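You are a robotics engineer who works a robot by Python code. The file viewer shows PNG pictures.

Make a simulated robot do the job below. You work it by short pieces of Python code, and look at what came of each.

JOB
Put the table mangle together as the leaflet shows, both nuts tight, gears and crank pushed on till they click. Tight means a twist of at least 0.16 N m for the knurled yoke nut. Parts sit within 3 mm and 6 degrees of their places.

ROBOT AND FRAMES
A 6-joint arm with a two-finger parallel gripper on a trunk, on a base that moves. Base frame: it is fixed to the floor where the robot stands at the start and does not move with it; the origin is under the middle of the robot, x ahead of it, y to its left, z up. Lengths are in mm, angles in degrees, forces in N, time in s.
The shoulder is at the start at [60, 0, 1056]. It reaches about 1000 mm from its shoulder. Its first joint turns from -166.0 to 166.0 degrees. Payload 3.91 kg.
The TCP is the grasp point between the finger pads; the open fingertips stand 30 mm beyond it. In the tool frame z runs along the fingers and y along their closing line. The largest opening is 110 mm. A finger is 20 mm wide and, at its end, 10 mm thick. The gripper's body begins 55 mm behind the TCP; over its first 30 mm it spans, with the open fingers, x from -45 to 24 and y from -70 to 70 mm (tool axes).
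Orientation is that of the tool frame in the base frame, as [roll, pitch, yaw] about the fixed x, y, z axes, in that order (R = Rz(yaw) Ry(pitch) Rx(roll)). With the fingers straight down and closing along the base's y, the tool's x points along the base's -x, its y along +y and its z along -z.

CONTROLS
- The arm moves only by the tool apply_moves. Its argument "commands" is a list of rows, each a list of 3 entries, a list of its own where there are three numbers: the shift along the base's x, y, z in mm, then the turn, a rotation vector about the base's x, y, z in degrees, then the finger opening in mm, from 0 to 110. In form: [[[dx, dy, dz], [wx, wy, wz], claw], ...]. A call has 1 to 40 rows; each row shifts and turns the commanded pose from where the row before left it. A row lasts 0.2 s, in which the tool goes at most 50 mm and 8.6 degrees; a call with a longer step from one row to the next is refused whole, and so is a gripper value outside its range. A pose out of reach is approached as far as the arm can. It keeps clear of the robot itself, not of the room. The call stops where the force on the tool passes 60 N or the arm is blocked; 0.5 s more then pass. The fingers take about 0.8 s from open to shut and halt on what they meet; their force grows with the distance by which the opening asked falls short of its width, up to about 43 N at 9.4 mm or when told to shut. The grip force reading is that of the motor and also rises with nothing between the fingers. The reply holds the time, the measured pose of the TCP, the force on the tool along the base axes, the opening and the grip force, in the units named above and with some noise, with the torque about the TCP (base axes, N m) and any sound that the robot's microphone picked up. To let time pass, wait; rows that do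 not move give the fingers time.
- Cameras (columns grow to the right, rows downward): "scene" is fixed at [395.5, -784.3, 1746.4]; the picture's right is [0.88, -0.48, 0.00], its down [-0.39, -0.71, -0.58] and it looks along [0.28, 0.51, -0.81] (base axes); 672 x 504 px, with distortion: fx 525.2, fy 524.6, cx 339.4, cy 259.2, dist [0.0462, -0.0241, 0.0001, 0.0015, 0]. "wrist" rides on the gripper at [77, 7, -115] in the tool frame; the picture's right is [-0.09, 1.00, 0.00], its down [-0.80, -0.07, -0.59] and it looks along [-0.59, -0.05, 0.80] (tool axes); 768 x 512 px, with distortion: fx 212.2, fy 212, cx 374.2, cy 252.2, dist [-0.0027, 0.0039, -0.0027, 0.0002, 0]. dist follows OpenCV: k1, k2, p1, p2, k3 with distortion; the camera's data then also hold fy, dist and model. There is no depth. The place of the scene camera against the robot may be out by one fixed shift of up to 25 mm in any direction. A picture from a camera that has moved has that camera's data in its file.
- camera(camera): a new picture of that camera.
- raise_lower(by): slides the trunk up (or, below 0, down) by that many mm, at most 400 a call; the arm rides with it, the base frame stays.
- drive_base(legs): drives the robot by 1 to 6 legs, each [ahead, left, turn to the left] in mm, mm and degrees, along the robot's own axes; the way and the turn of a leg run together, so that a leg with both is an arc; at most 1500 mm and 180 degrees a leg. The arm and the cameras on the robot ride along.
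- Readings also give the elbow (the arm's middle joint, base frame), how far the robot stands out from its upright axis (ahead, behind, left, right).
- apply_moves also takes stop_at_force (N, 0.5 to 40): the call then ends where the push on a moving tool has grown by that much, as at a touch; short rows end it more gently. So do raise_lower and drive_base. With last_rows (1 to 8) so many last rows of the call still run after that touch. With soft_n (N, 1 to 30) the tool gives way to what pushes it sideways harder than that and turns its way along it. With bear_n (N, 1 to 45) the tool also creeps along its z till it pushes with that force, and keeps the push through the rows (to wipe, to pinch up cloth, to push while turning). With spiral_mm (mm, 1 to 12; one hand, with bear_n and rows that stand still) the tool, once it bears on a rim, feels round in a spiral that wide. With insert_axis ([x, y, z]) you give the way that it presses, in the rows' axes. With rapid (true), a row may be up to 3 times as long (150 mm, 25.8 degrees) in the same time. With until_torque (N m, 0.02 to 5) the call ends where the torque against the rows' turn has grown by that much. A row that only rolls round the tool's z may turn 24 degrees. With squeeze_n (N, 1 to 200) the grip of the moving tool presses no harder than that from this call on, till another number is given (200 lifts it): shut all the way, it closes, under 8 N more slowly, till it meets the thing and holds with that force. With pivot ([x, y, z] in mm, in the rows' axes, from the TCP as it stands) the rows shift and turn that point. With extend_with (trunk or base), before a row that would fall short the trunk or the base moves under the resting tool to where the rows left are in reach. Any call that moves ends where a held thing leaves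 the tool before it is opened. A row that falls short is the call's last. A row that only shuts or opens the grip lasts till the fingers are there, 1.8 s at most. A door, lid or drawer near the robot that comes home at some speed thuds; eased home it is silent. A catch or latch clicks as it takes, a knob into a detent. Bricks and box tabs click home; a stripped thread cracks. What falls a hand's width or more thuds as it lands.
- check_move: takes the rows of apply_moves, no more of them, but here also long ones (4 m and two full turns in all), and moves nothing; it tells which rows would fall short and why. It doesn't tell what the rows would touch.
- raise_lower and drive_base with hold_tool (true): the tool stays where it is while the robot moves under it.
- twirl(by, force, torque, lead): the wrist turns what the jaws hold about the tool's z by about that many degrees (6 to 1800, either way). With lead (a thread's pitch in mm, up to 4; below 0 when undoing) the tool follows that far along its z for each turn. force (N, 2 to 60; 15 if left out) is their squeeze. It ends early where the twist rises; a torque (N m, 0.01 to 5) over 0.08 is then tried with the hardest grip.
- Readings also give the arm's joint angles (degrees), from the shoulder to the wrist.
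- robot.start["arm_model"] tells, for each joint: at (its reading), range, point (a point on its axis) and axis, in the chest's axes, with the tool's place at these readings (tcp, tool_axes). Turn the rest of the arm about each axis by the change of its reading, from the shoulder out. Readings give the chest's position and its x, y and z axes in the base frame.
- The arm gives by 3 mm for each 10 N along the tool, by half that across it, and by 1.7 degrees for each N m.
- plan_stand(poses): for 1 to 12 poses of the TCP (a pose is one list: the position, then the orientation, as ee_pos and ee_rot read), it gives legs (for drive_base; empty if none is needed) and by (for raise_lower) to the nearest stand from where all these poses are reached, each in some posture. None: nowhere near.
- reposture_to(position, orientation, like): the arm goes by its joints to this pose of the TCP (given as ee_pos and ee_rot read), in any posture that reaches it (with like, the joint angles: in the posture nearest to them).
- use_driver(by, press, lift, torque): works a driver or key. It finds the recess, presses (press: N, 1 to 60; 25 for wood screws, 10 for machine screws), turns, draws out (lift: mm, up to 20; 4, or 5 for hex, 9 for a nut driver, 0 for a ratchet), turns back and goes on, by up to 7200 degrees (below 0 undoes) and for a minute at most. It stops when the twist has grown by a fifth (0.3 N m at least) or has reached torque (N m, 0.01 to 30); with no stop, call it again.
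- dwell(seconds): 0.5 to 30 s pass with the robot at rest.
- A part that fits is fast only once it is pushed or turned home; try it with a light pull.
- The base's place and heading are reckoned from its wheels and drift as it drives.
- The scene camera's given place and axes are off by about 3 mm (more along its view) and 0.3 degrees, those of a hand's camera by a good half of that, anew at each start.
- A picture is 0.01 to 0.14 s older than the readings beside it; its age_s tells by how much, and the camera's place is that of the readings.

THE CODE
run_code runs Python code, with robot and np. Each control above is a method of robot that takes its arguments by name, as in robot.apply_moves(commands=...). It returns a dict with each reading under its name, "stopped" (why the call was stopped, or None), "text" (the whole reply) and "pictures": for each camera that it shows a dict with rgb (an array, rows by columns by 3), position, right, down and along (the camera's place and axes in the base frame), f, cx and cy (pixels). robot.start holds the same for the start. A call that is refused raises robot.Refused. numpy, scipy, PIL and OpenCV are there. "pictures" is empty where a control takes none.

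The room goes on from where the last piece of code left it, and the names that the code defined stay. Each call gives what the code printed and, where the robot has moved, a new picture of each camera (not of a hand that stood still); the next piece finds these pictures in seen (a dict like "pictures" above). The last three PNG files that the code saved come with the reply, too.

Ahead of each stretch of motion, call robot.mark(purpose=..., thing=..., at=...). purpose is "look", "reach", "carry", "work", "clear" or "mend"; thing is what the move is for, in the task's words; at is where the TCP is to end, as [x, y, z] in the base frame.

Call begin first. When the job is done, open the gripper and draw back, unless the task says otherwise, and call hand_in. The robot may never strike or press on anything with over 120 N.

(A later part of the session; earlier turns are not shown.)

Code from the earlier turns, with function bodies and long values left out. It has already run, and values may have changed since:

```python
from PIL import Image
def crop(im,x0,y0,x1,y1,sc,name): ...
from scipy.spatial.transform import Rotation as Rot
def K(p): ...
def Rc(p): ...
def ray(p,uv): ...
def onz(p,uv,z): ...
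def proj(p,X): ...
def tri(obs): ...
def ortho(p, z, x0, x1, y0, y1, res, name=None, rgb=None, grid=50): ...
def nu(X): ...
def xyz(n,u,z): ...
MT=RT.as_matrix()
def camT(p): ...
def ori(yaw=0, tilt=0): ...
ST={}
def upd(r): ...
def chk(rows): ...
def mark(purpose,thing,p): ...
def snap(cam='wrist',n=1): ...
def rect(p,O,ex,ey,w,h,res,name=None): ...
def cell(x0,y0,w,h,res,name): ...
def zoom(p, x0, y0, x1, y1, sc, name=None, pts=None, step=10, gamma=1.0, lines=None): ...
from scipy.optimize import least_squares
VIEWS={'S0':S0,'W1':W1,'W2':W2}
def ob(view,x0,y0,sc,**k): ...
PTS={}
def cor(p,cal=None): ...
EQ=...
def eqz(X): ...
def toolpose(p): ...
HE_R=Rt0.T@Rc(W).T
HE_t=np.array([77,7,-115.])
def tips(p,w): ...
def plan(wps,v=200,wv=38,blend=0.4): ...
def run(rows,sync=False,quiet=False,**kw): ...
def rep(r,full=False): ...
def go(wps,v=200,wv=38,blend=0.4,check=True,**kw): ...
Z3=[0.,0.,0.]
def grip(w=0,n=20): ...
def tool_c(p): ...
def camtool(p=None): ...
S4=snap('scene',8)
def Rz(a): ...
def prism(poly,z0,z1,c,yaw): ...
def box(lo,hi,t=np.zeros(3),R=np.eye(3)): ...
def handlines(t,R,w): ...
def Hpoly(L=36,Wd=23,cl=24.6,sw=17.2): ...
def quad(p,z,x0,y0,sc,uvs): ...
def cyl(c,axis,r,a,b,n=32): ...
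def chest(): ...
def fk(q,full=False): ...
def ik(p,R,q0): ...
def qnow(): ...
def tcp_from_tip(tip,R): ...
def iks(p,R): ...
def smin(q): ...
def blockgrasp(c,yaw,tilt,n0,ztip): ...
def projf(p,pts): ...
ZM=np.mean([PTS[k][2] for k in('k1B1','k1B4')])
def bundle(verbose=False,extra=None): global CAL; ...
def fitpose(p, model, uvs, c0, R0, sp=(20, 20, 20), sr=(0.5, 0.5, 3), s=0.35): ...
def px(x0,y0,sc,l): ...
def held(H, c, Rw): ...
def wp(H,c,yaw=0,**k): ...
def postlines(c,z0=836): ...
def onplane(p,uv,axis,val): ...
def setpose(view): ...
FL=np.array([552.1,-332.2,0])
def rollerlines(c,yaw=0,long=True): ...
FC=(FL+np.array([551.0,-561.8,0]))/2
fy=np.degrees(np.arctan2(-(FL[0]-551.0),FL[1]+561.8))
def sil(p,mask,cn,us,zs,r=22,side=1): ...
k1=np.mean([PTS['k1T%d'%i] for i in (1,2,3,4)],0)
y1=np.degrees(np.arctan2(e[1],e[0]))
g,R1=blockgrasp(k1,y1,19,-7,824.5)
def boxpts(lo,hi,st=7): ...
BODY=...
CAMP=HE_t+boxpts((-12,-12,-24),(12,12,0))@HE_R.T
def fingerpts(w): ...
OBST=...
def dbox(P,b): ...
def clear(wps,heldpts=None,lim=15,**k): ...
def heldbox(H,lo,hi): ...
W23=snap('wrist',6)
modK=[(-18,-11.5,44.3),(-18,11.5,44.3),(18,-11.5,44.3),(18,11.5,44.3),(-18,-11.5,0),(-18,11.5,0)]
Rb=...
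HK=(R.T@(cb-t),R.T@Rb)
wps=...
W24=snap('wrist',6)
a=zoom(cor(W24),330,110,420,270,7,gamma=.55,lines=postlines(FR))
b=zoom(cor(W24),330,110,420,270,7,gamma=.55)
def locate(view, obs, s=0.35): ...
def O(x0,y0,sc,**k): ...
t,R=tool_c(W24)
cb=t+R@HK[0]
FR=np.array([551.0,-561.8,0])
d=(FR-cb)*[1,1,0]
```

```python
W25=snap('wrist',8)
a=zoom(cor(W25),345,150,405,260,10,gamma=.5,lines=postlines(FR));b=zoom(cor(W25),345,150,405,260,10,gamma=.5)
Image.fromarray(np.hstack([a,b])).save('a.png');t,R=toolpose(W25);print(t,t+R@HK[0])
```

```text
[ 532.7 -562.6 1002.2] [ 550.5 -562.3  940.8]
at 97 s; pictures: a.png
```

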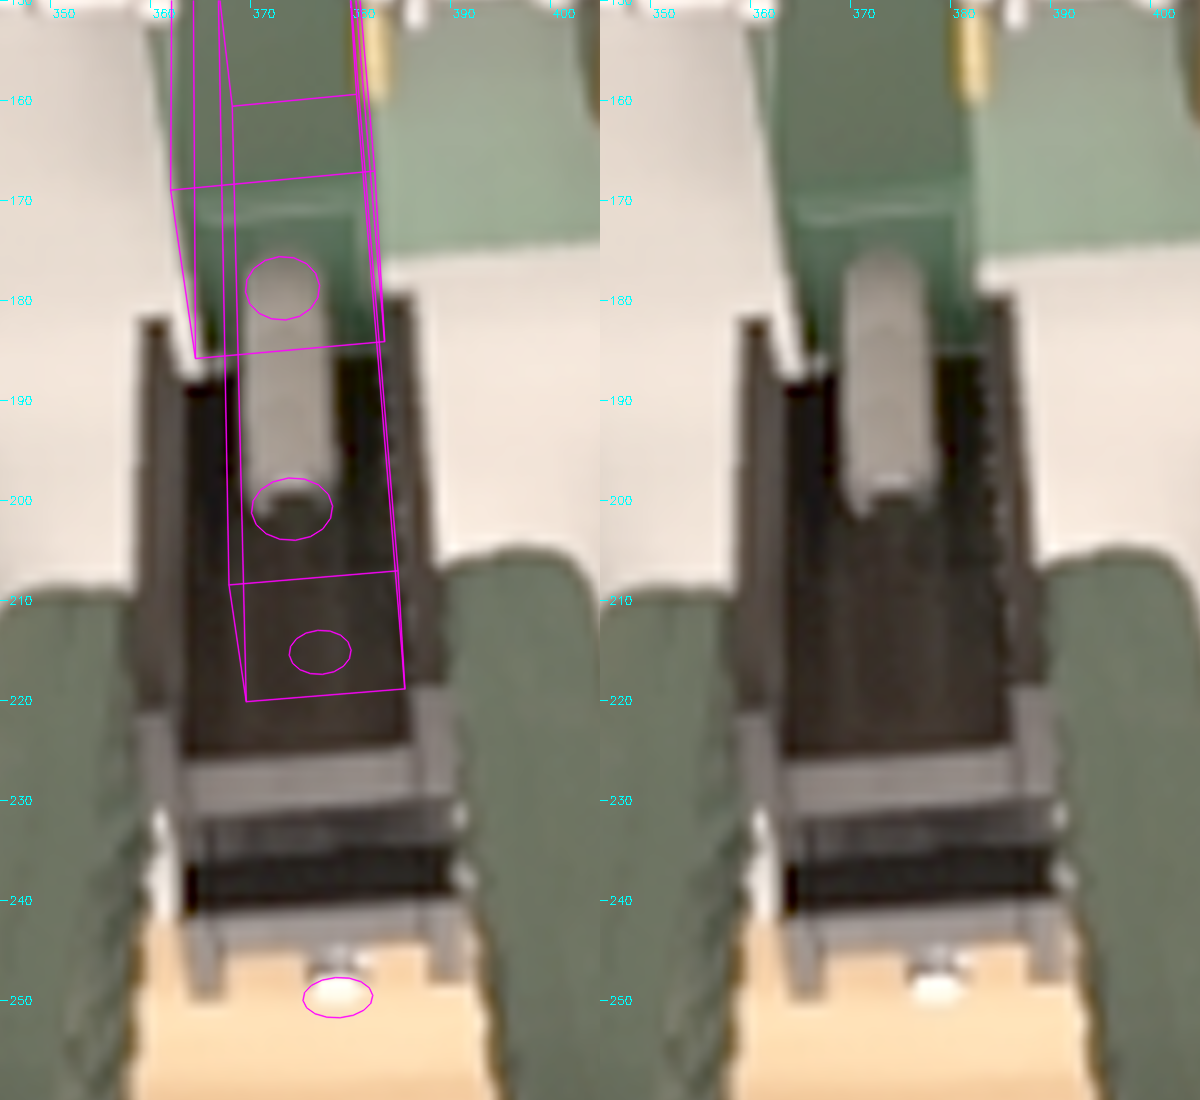

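```python
r=go([dict(d=(0.2,1.0,0),v=5),dict(d=(0,0,-8),v=12),dict(d=(0,0,-79),v=25)],blend=0.2,stop_at_force=8)
```

```text
t102.4 p [ 531.3 -560.   918. ] rpy [ -0.4 -18.7  -0.4] F [3.5 0.7 1.7] M [0.01, -0.05, 0.02] w 22.5 g 33.3 stop stopped in row 22: the force on the tool changed by as much as was asked; the commanded pose now lies on the row's line, as far along as the tool got
    stopped in row 22: the force on the tool changed by as much as was asked; the commanded pose now lies on the row's line, as far along as the tool got
    meas-cmd [-0.7  0.2  2.6] [-0.5  0.  -0.6]
at 102 s; pictures: scene, wrist
```

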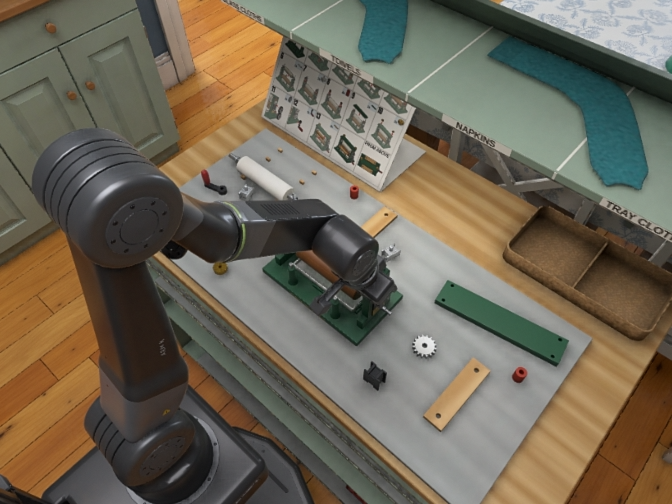

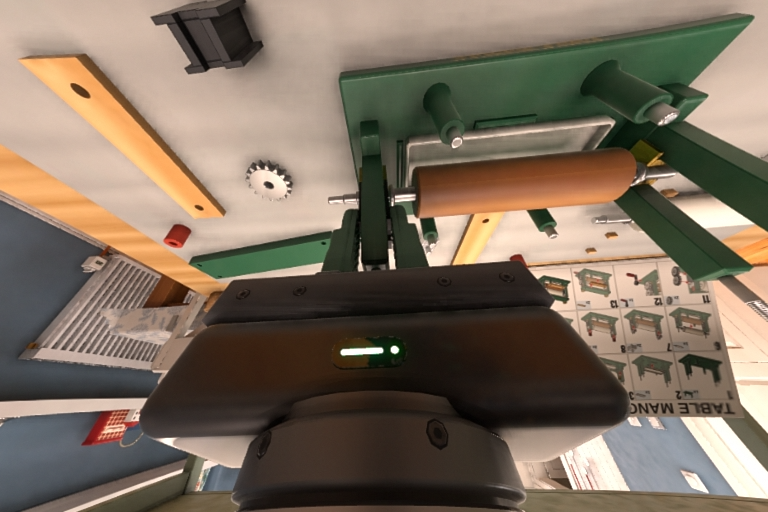

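```python
mark('clear','black block',(478,-562,975))
run([[Z3,Z3,38.]])
Wt=snap('wrist',4);zoom(cor(Wt),330,100,420,270,6,'c.png',gamma=.5)
k2=quad(cor(S4),ZM+44,355,310,8,[(70,470),(192,560),(252,500),(130,405)])
g,R2=blockgrasp(k2,91.5,19,-7,825)
wps=[dict(p=(513,-561,948),v=120),dict(p=(472,-564,975),v=150,w=44),dict(p=(445,-630,950),R=ori(45,19)),dict(p=g+[0,0,40],R=R2,w=46)]
clear(wps,wv=42)
mark('reach','second black block',g)
go(wps,wv=42)
W26=snap('wrist',6);VIEWS['W26']=W26
a=zoom(cor(W26),335,130,415,235,9,gamma=.5,lines=prism(Hpoly(),ZM,ZM+44.3,k2,91.5))
b=zoom(cor(W26),335,130,415,235,9,gamma=.5)
Image.fromarray(np.hstack([a,b])).save('b.png');print(toolpose(W26)[0])
```

```text
t103.4 p [ 530.8 -561.1  917.7] rpy [ -0.3 -18.7  -0.4] F [-0.3  0.6  0.1] M [-0.0, -0.01, 0.0] w 38.4 g 0.1 stop None
    mean force: [0.84, 0.19, 0.92]
    meas-cmd [-0.5 -1.1 -0.3] [ 0.1 -0.   0. ]
c [ 447.3 -650.6  837.1] len 35.2 21.0 ang -88.3 -1.8
17 rows; {'body-pinR': (np.float64(9.8), 0), 'fing-postFR': (np.float64(9.6), 0), 'fing-pinR': (np.float64(14.5), 0), 'fing-rollers': (np.float64(11.6), 0)}
q min [   3.   10.    0.   94.    1.   34. -129.] max [ 29.  31.   0. 109.  22.  66.  -3.] smin 0.28
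t108.0 p [ 449.8 -668.2  894.2] rpy [  0.  -18.9  91.7] F [-0.2 -0.7  0.4] M [0.02, -0.01, 0.03] w 46.5 g 0.0 stop None
    meas-cmd [ 2.  -0.8  0.8] [-0.1 -0.   0.2]
[ 450.8 -669.5  893.7]
at 108 s; pictures: scene, wrist, c.png, b.png
```

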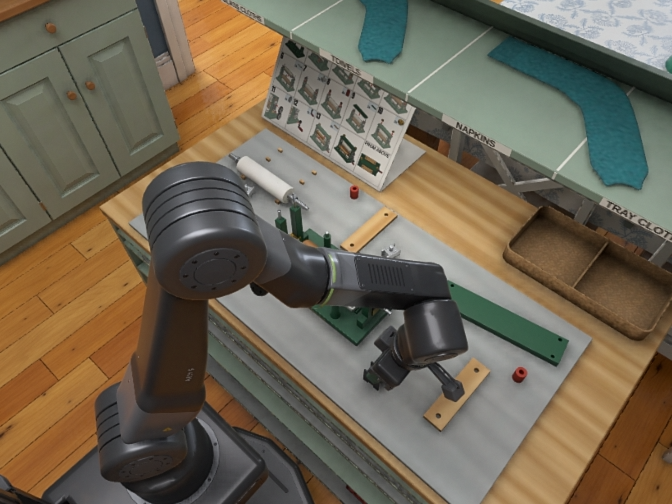

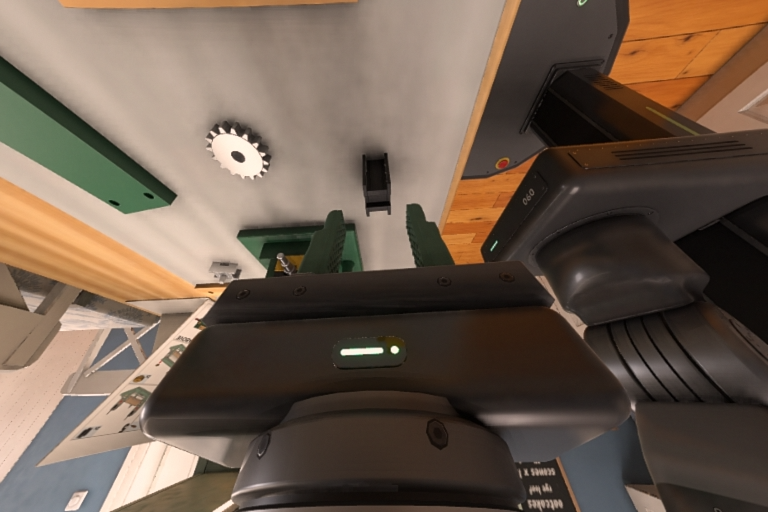

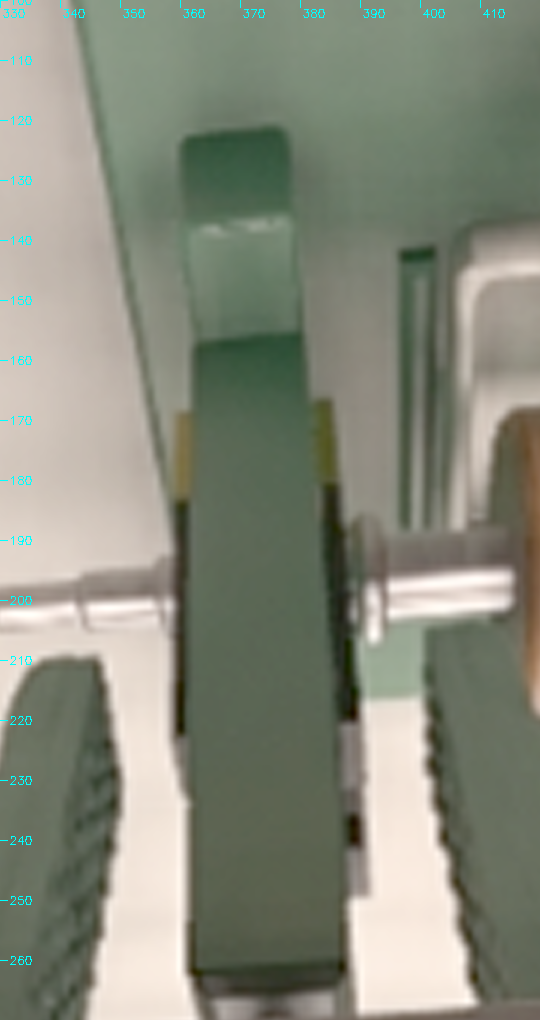

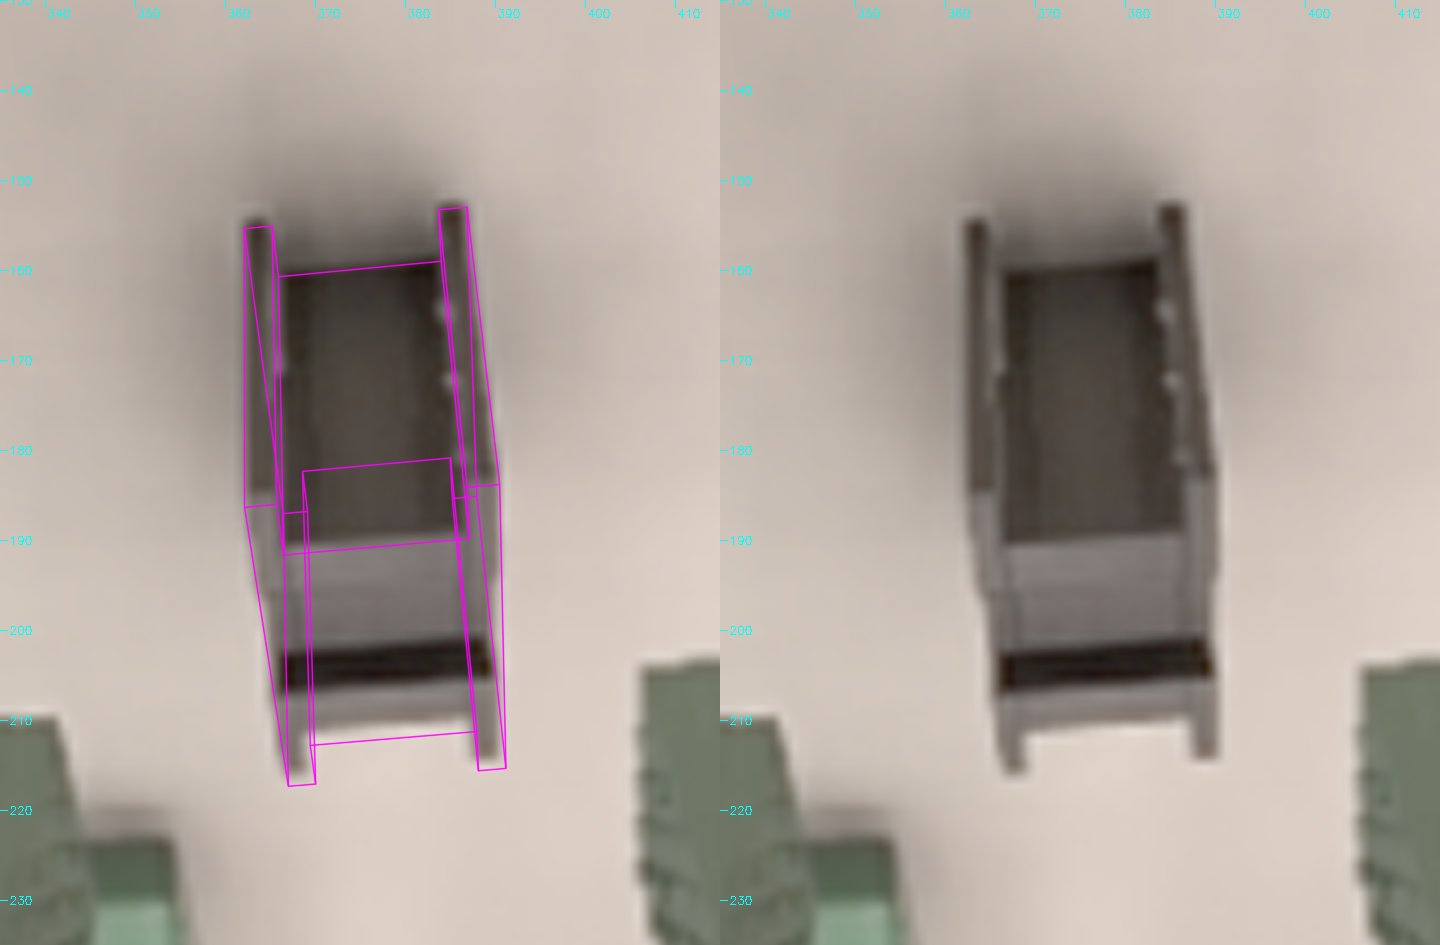

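```python
cb,Rb=fitpose(cor(W26),modK,px(335,130,9,[(245,491),(496,477),(284,775),(498,760),(243,217),(466,202)]),np.array([k2[0],k2[1],ZM]),Rz(91.5),sp=(3,3,.3))
y2=Rot.from_matrix(Rb).as_euler('xyz',degrees=True)[2];print(cb,y2)
g,R2=blockgrasp(cb,y2,19,-7,825)
go([dict(p=g,R=R2,v=70,w=42)],blend=0.3)
grip(0,35)
t=ST['p'];R=ST['R'].as_matrix();HK2=(R.T@(cb-t)*[1,0,1]+[0,.3,0],HK[1]);print(HK2[0])
wps=[wp(HK2,(447,-651,830),y2),wp(HK2,(450,-600,930),62),wp(HK2,(480,-450,1000),22),wp(HK2,FL+[-8,-18,1002],0),wp(HK2,FL+[0,0,995],0,v=70),wp(HK2,FL+[0,0,949],0,v=70)]
clear(wps,heldbox(HK2,(-18,-11.5,0),(18,11.5,44)),lim=15,wv=42)
mark('carry','second black block',held(HK2,FL+[0,0,855.5],np.eye(3))[0])
go(wps,wv=42)
W27=snap('wrist',6);VIEWS['W27']=W27
a=zoom(cor(W27),345,150,405,260,10,gamma=.5,lines=postlines(FL));b=zoom(cor(W27),345,150,405,260,10,gamma=.5)
Image.fromarray(np.hstack([a,b])).save('a.png')
zoom(cor(W27),60,0,660,280,2.5,'b.png',step=20,pts=[PTS[k] for k in PTS if k[:2] not in('tr','k1')])
print(toolpose(W27)[0])
```

```text
fit d [0.28, -0.85, -0.19, 0.2, 0.04, -1.04] res px [0.4 0.4 0.4 0.3 0.  0.3]
[ 447.6 -651.4  792.9] 90.45996745671331
t109.4 p [ 447.9 -668.6  851.6] rpy [ -0.  -18.8  90.4] F [ 0.3  0.4 -0.5] M [0.0, 0.01, 0.0] w 42.1 g 0.0 stop None
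    meas-cmd [ 0.2 -0.4 -1.8] [-0.2 -0.  -0.1]
t110.6 p [ 448.  -668.5  851.8] rpy [  0.1 -19.   90.4] F [-0.4  0.4 -0.2] M [0.01, -0.03, 0.02] w 22.4 g 33.4 stop None
    mean force: [0.04, 0.14, 0.08]
    meas-cmd [ 0.2 -0.1 -0.9] [ 0.1  0.1 -0. ]
[ 3.1  0.3 61.2]
19 rows; {'fing-pinL': (np.float64(12.0), 18), 'held-table': (np.float64(5.6), 0), 'held-postFL': (np.float64(7.0), 18), 'held-postBL': (np.float64(7.0), 18), 'held-pinL': (np.float64(-0.0), 17), 'held-studL': (np.float64(0.0), 15)}
q min [ -30.    1.    0.   93.  -13.   51. -130.] max [ 29.  34.   0. 102.  20.  67.  37.] smin 0.37
t115.4 p [ 534.7 -333.  1006.8] rpy [ -0.2 -18.6   0.1] F [-0.7 -0.2 -1.4] M [-0.02, 0.01, -0.01] w 22.3 g 33.6 stop None
    meas-cmd [-0.7 -0.8 -1.2] [0.1 0.1 0.3]
[ 536.2 -333.4 1007.9]
at 115 s; pictures: scene, wrist, a.png, b.png
```

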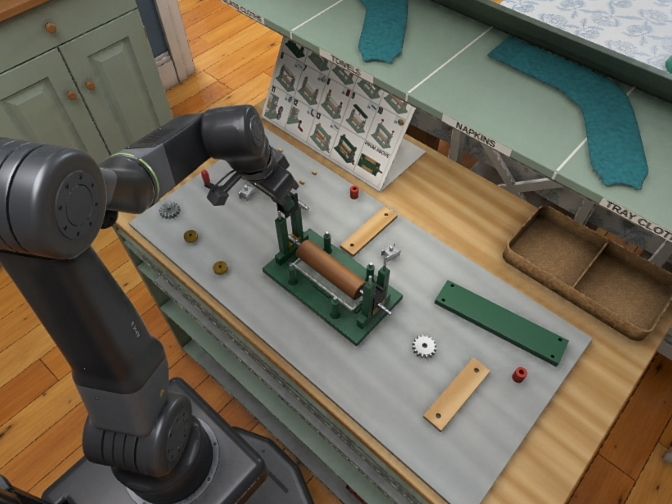

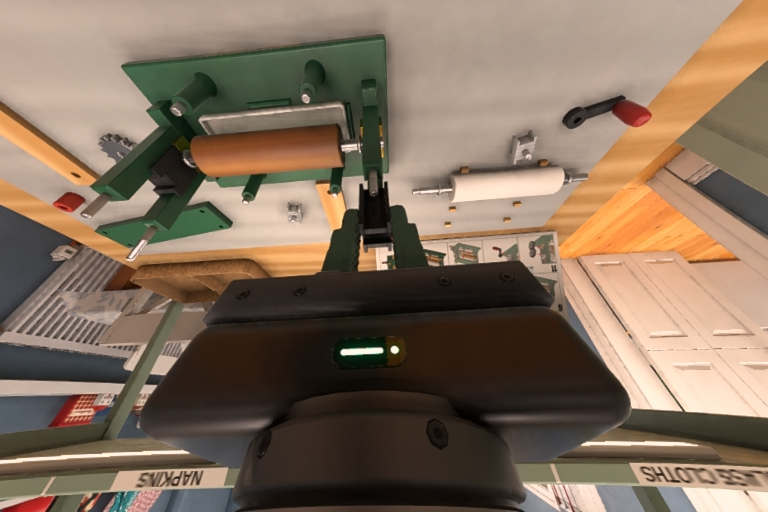

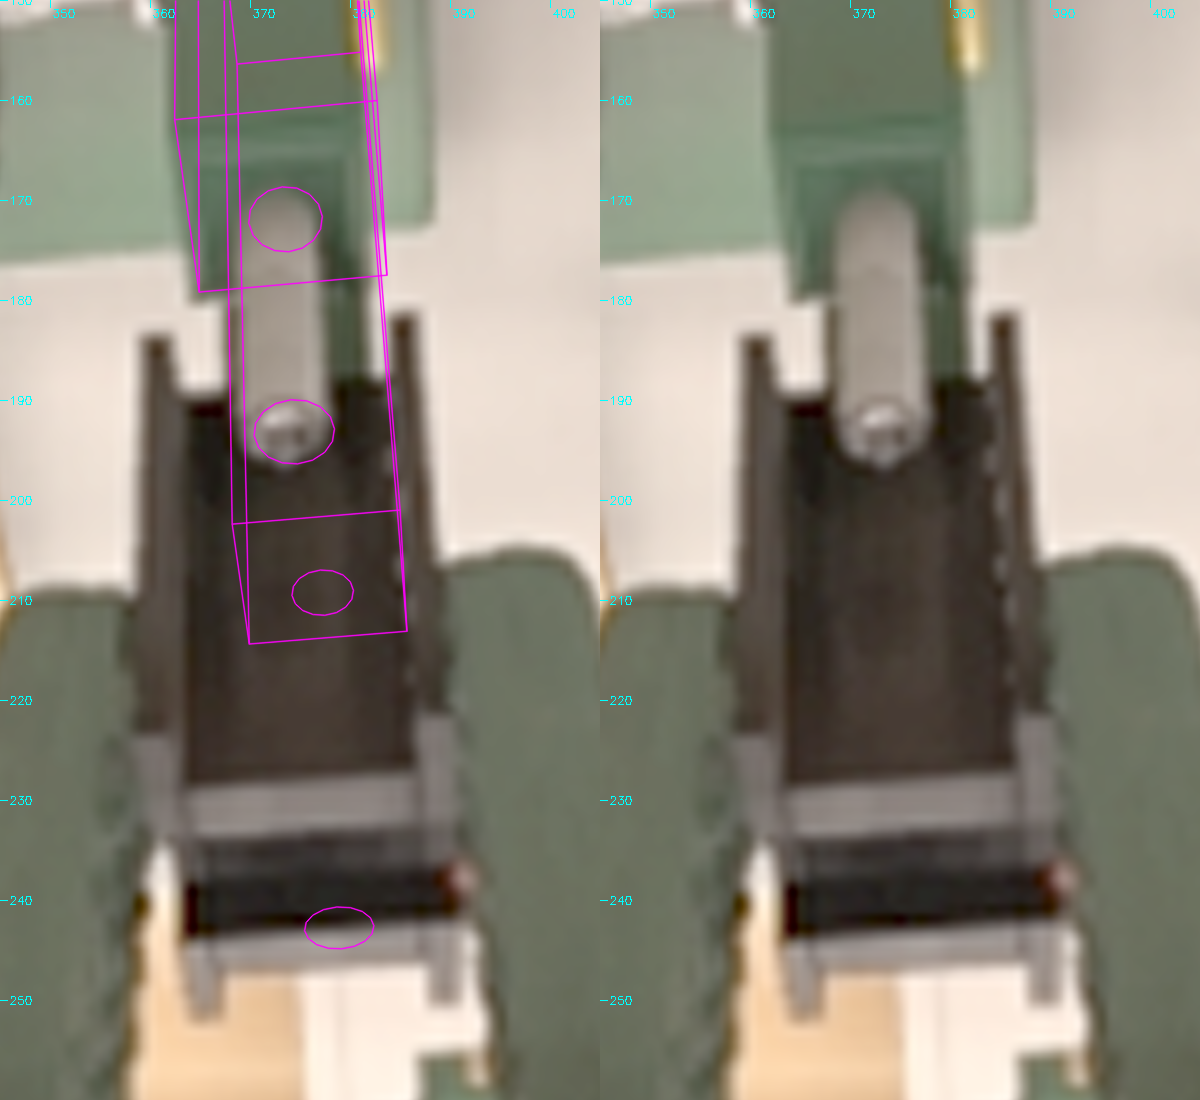

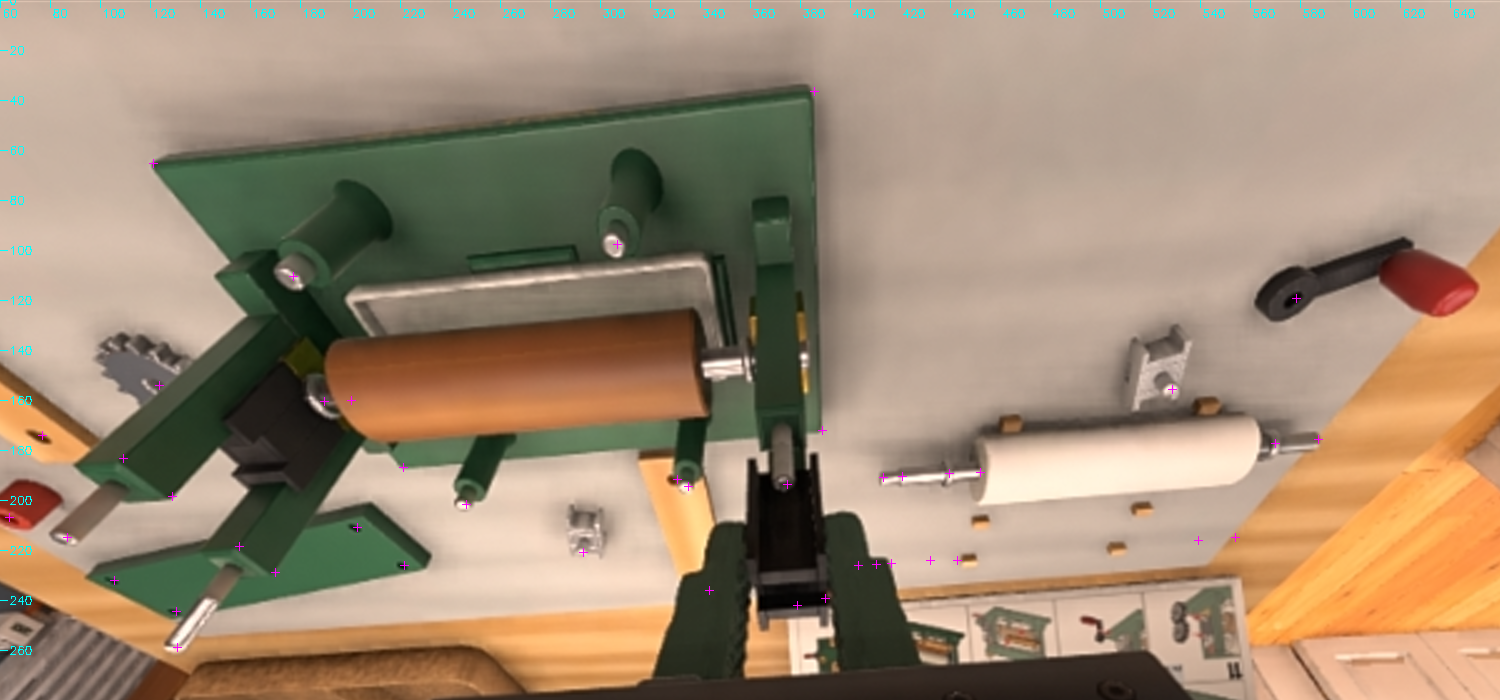

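```python
locate(W27,{**O(345,150,10,pinFL=(284,433)),**O(60,0,2.5,pegFR=(289,277),pegFL=(614,246),pegBL=(685,486),pegBR=(463,504),pinFR=(64,538),studBR=(174,647),b2B=(39,437),crank=(1293,301),cap1=(1170,391))})
t,R=tool_c(W27)
cb,Rb=fitpose(cor(W27),modK,px(345,150,10,[(137,738),(455,712),(190,1021),(461,1006),(140,335),(416,312)]),t+R@HK2[0],R@HK2[1],sp=(.7,.7,.7))
print(cb,t+R@HK2[0],Rot.from_matrix(Rb).as_euler('xyz',degrees=True))
d=(FL-cb)*[1,1,0];print(d)
mark('work','second black block',t+d-[0,0,cb[2]-855.5])
r=go([dict(d=(d[0]*.8,d[1]*.8,-3),v=12),dict(d=(0,0,-10),v=15),dict(d=(0,0,-(cb[2]-13-854.0)),v=25)],blend=0.2,stop_at_force=9)
```

```text
dv [-0.04, 0.91, 0.08, 0.06, 0.05, 0.0] res [0.6 0.6 0.4 0.3 0.5 0.3 0.2 0.5 0.6 0.4]
fit d [1.62, -0.24, -0.87, -0.17, 0.19, -0.81] res px [0.6 0.4 0.4 0.2 0.3 0.4]
[ 554.3 -332.5  948. ] [ 552.7 -332.2  948.9] [-0.1  0.2 -0.5]
[-2.2  0.3 -0. ]
t120.6 p [ 532.2 -332.1  915.6] rpy [ -0.2 -18.7   0.1] F [-3.   1.3  1.5] M [-0.06, -0.03, 0.0] w 22.3 g 33.3 stop stopped in row 22: the force on the tool changed by as much as was asked; the commanded pose now lies on the row's line, as far along as the tool got
    stopped in row 22: the force on the tool changed by as much as was asked; the commanded pose now lies on the row's line, as far along as the tool got
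    meas-cmd [-1.2  0.1  2.1] [ 0.1 -0.1  0.2]
at 121 s; pictures: scene, wrist
```

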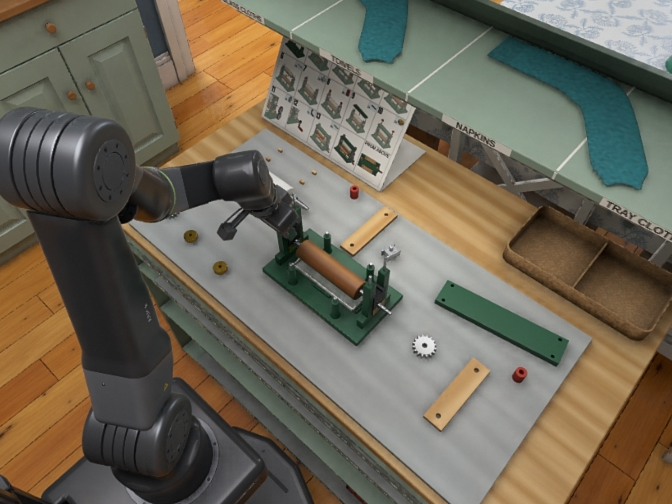

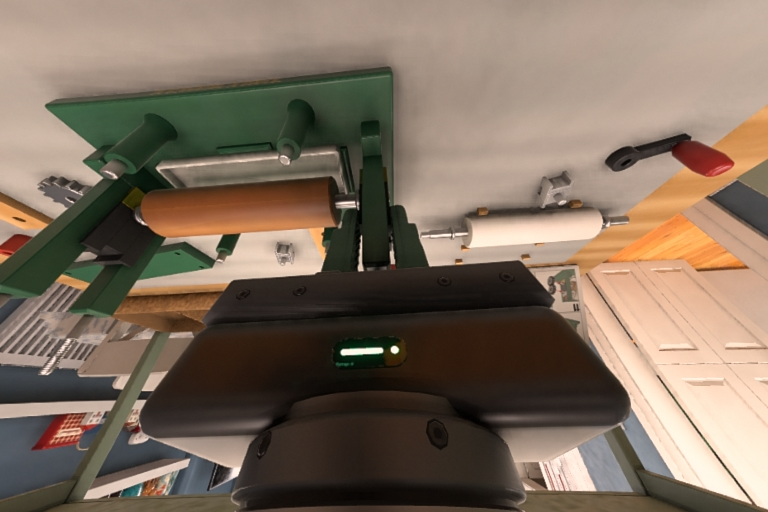

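```python
mark('clear','second black block',(522,-332,1020))
run([[Z3,Z3,38.]])
Wt=snap('wrist',4);zoom(cor(Wt),330,100,420,270,6,'c.png',gamma=.5)
ob('W17',200,0,3.2,c1a=(1108,563),c1b=(1100,636),c1c=(970,677),c1d=(966,607),c1e=(1072,543))
ob('W18',250,0,4,c1a=(1354,787),c1b=(1332,888),c1c=(1123,950),c1e=(1283,752))
ob('W15',400,125,7,c1a=(852,148),c1b=(993,111),c1d=(814,312),c1e=(815,103))
EQ.append(['c1a','c1b','c1c','c1d'])
bundle()
for k in EQ[-1]+['c1e','cap1','cap2']: print(k,PTS[k])
```

```text
t121.9 p [ 532.3 -332.   915.4] rpy [ -0.2 -18.7   0.1] F [ 0.2 -0.3  0.4] M [-0.01, 0.01, 0.01] w 38.5 g 0.0 stop None
    mean force: [-0.17, 0.34, 0.73]
    meas-cmd [ 0.1  0.1 -0.2] [0. 0. 0.]
CAL [1.06, 10.51, -1.26, -0.33, 0.06, 0.17, -0.71, 1.63, -0.88, -0.18, -0.0, 0.17] last dv [0.07, -0.1, -0.4, 0.01, -0.03, -0.02]
bCol [ 746.1 -232.6  815.1] {'W4': 0.5, 'W15': 0.4, 'W12': 1.2, 'W3': 0.2, 'W17': 0.2}
c1a [ 596.3 -135.1  809.6]
c1b [ 590.4 -114.   809.8]
c1c [ 624.8 -103.8  809.7]
c1d [ 631.8 -126.3  809.6]
c1e [ 596.2 -135.5  792.6]
cap1 [ 611.4 -120.3  822.1]
cap2 [ 699.3 -490.8  822.4]
at 122 s; pictures: scene, wrist, c.png
```

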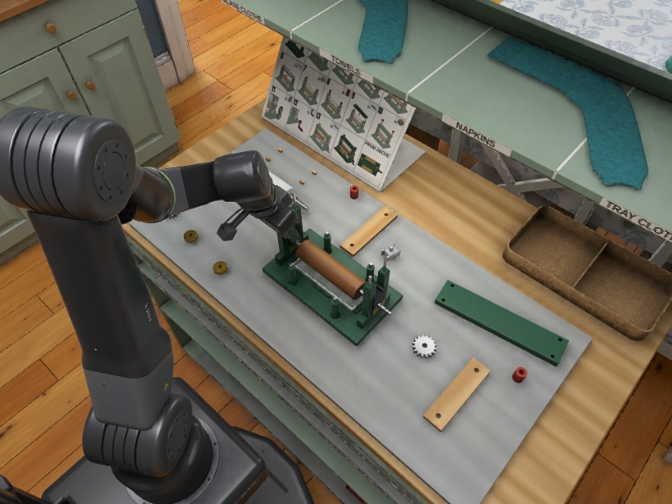

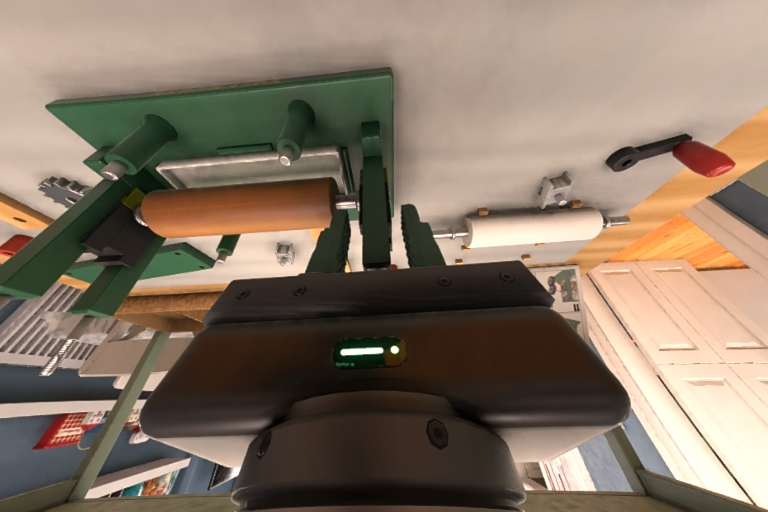

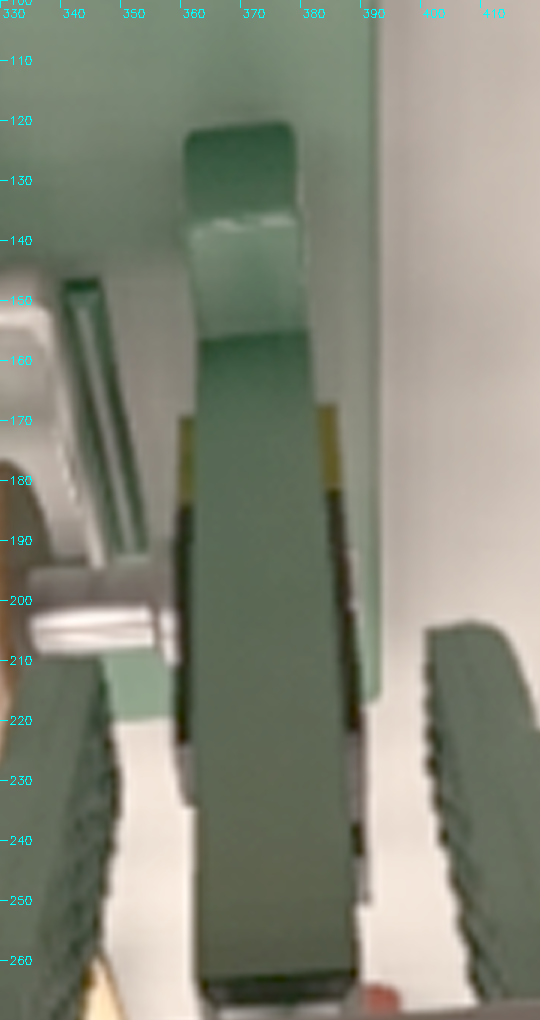

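```python
OBST['rollers']=((529.5,-528,833),(573.5,-366,877.5))
mark('reach','white upper roller',(661.6,-143,835))
wps=[dict(p=(522,-332,1022),v=150),dict(p=(545,-270,1020),R=ori(22,14),w=48),dict(p=(610,-185,965),R=ori(58,6),w=54),dict(p=(661.6,-143.5,880),R=ori(90,0),w=56)]
clear(wps,wv=42);go(wps,wv=42)
W28=snap('wrist',6);VIEWS['W28']=W28
zoom(cor(W28),250,0,600,280,4,'a.png',step=20,lines=rollerlines((661.6,-131,814.8),0,False)+prism(Hpoly(),ZM,809.6,(610.8,-119.8),15))
print(toolpose(W28)[0])
```

```text
17 rows; {'body-pinL': (np.float64(8.2), 0), 'body-studL': (np.float64(13.8), 0), 'fing-postFL': (np.float64(10.8), 0), 'fing-rollers': (np.float64(11.3), 0)}
q min [-36.  16.   0.  54. -16.  36. -54.] max [-30.  55.   0. 105.   2.  72.  42.] smin 0.28
t126.3 p [ 664.2 -145.3  879.5] rpy [-0.2  0.4 89.8] F [0.4 0.1 0.5] M [0.02, -0.02, 0.0] w 55.1 g 0.0 stop None
    meas-cmd [ 2.6 -1.8 -0.5] [-0.4 -0.2 -0.2]
[ 666.1 -145.5  878.3]
at 126 s; pictures: scene, wrist, a.png
```

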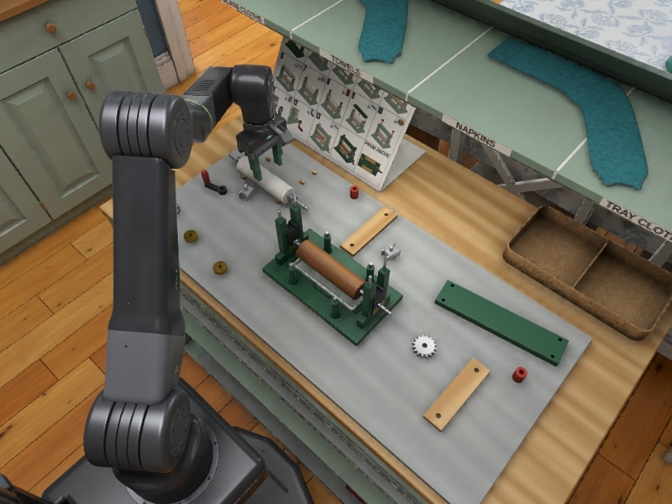

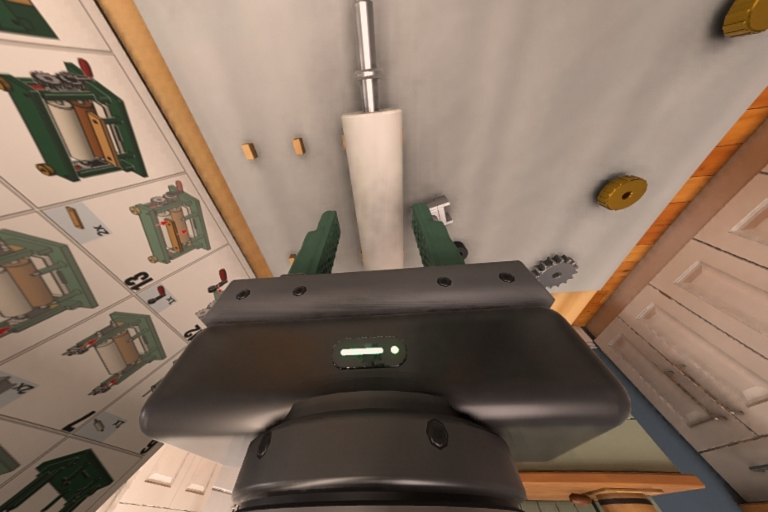

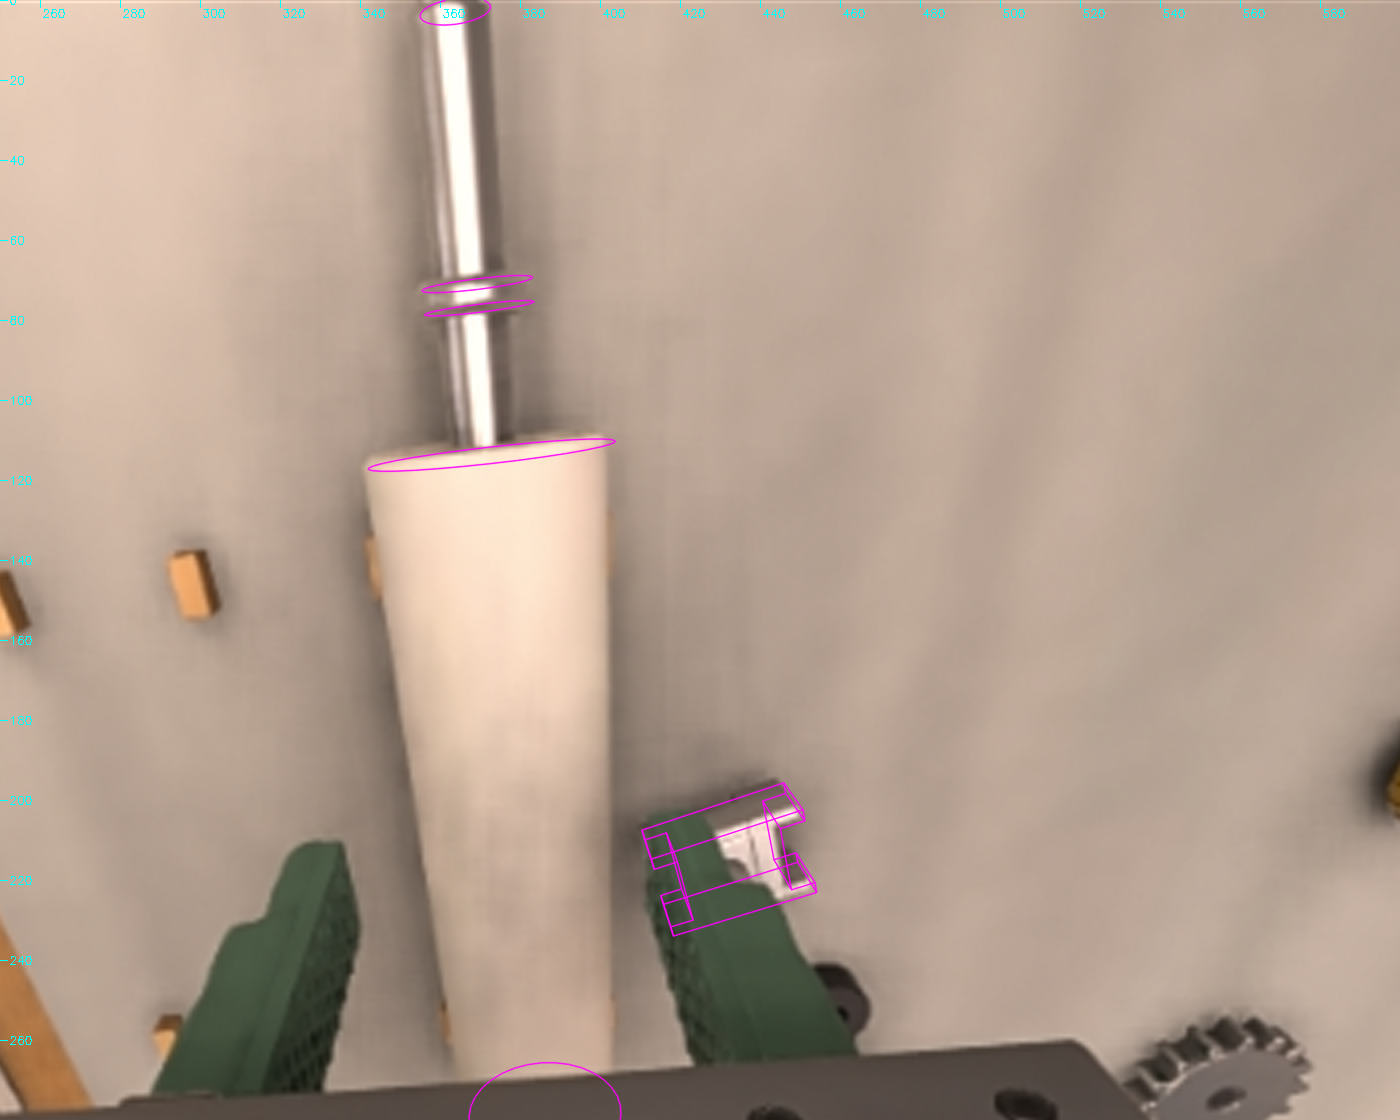

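```python
go([dict(p=(660.8,-143.5,835.5),v=70,w=55)],blend=0.3)
grip(0,43)
off=(ST['p'][1]+131.0);print(off)
mark('carry','white upper roller',(FC[0],FC[1]+off,921))
wps=[dict(p=(661,-143.5,870),v=110),dict(p=(600,-150,1020)),dict(p=(560,-240,1045)),dict(p=(FC[0],FC[1]+off+12,1045),R=ori(90+fy)),dict(p=(FC[0],FC[1]+off,1025),v=100),dict(p=(FC[0],FC[1]+off,940),v=100)]
clear(wps,np.vstack([boxpts((-80+off,-22,-1),(80+off,22,43)),boxpts((-127.5+off,-6,15),(144+off,6,27))]),v=190)
go(wps,v=190)
W29=snap('wrist',6);VIEWS['W29']=W29
zoom(cor(W29),190,0,560,280,4,'a.png',step=20,pts=[PTS[k] for k in ('pegFR','pegBR','pegFL','pegBL','b1F','cap2')],lines=prism(Hpoly(),855.5,899.8,FR,fy))
zoom(cor(W29),300,10,420,110,11,'b.png',gamma=.5)
print(toolpose(W29)[0])
```

```text
t127.6 p [ 661.2 -143.1  836.5] rpy [-0.1  0.5 89.8] F [-0.1  0.7 -0.2] M [0.04, 0.04, -0.03] w 55.1 g 0.0 stop None
    meas-cmd [0.4 0.4 1. ] [-0.4 -0.  -0.1]
t128.8 p [ 660.7 -143.6  837.4] rpy [-0.2  0.1 89.8] F [-0.7 -1.   0.3] M [0.07, 0.01, 0.03] w 43.4 g 42.6 stop None
    mean force: [-0.39, 0.0, 0.43]
    meas-cmd [-0.3 -0.2  1.5] [ 0.2 -0.1 -0.1]
-12.571205447036533
22 rows; {'held-table': (np.float64(2.7), 0), 'held-postFR': (np.float64(7.0), 19), 'held-postBR': (np.float64(6.9), 19), 'held-pinR': (np.float64(12.1), 18), 'held-studR': (np.float64(11.9), 17), 'held-postFL': (np.float64(7.0), 19), 'held-postBL': (np.float64(6.9), 19), 'held-pinL': (np.float64(12.1), 18), 'held-studL': (np.float64(11.9), 17)}
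q min [-39.  21.   0.  56.  -0.  61. -80.] max [-10.  57.   0.  91.   0.  82. -51.] smin 0.42
t134.2 p [ 550.6 -460.7  940.1] rpy [ 0.1 -0.1 89.7] F [-1.2 -0.5 -5.7] M [-0.05, 0.01, 0.01] w 43.4 g 43.0 stop None
    meas-cmd [-1.  -1.1  0.1] [ 0.1  0.1 -0. ]
[ 552.9 -460.9  940.1]
at 134 s; pictures: scene, wrist, a.png, b.png
```

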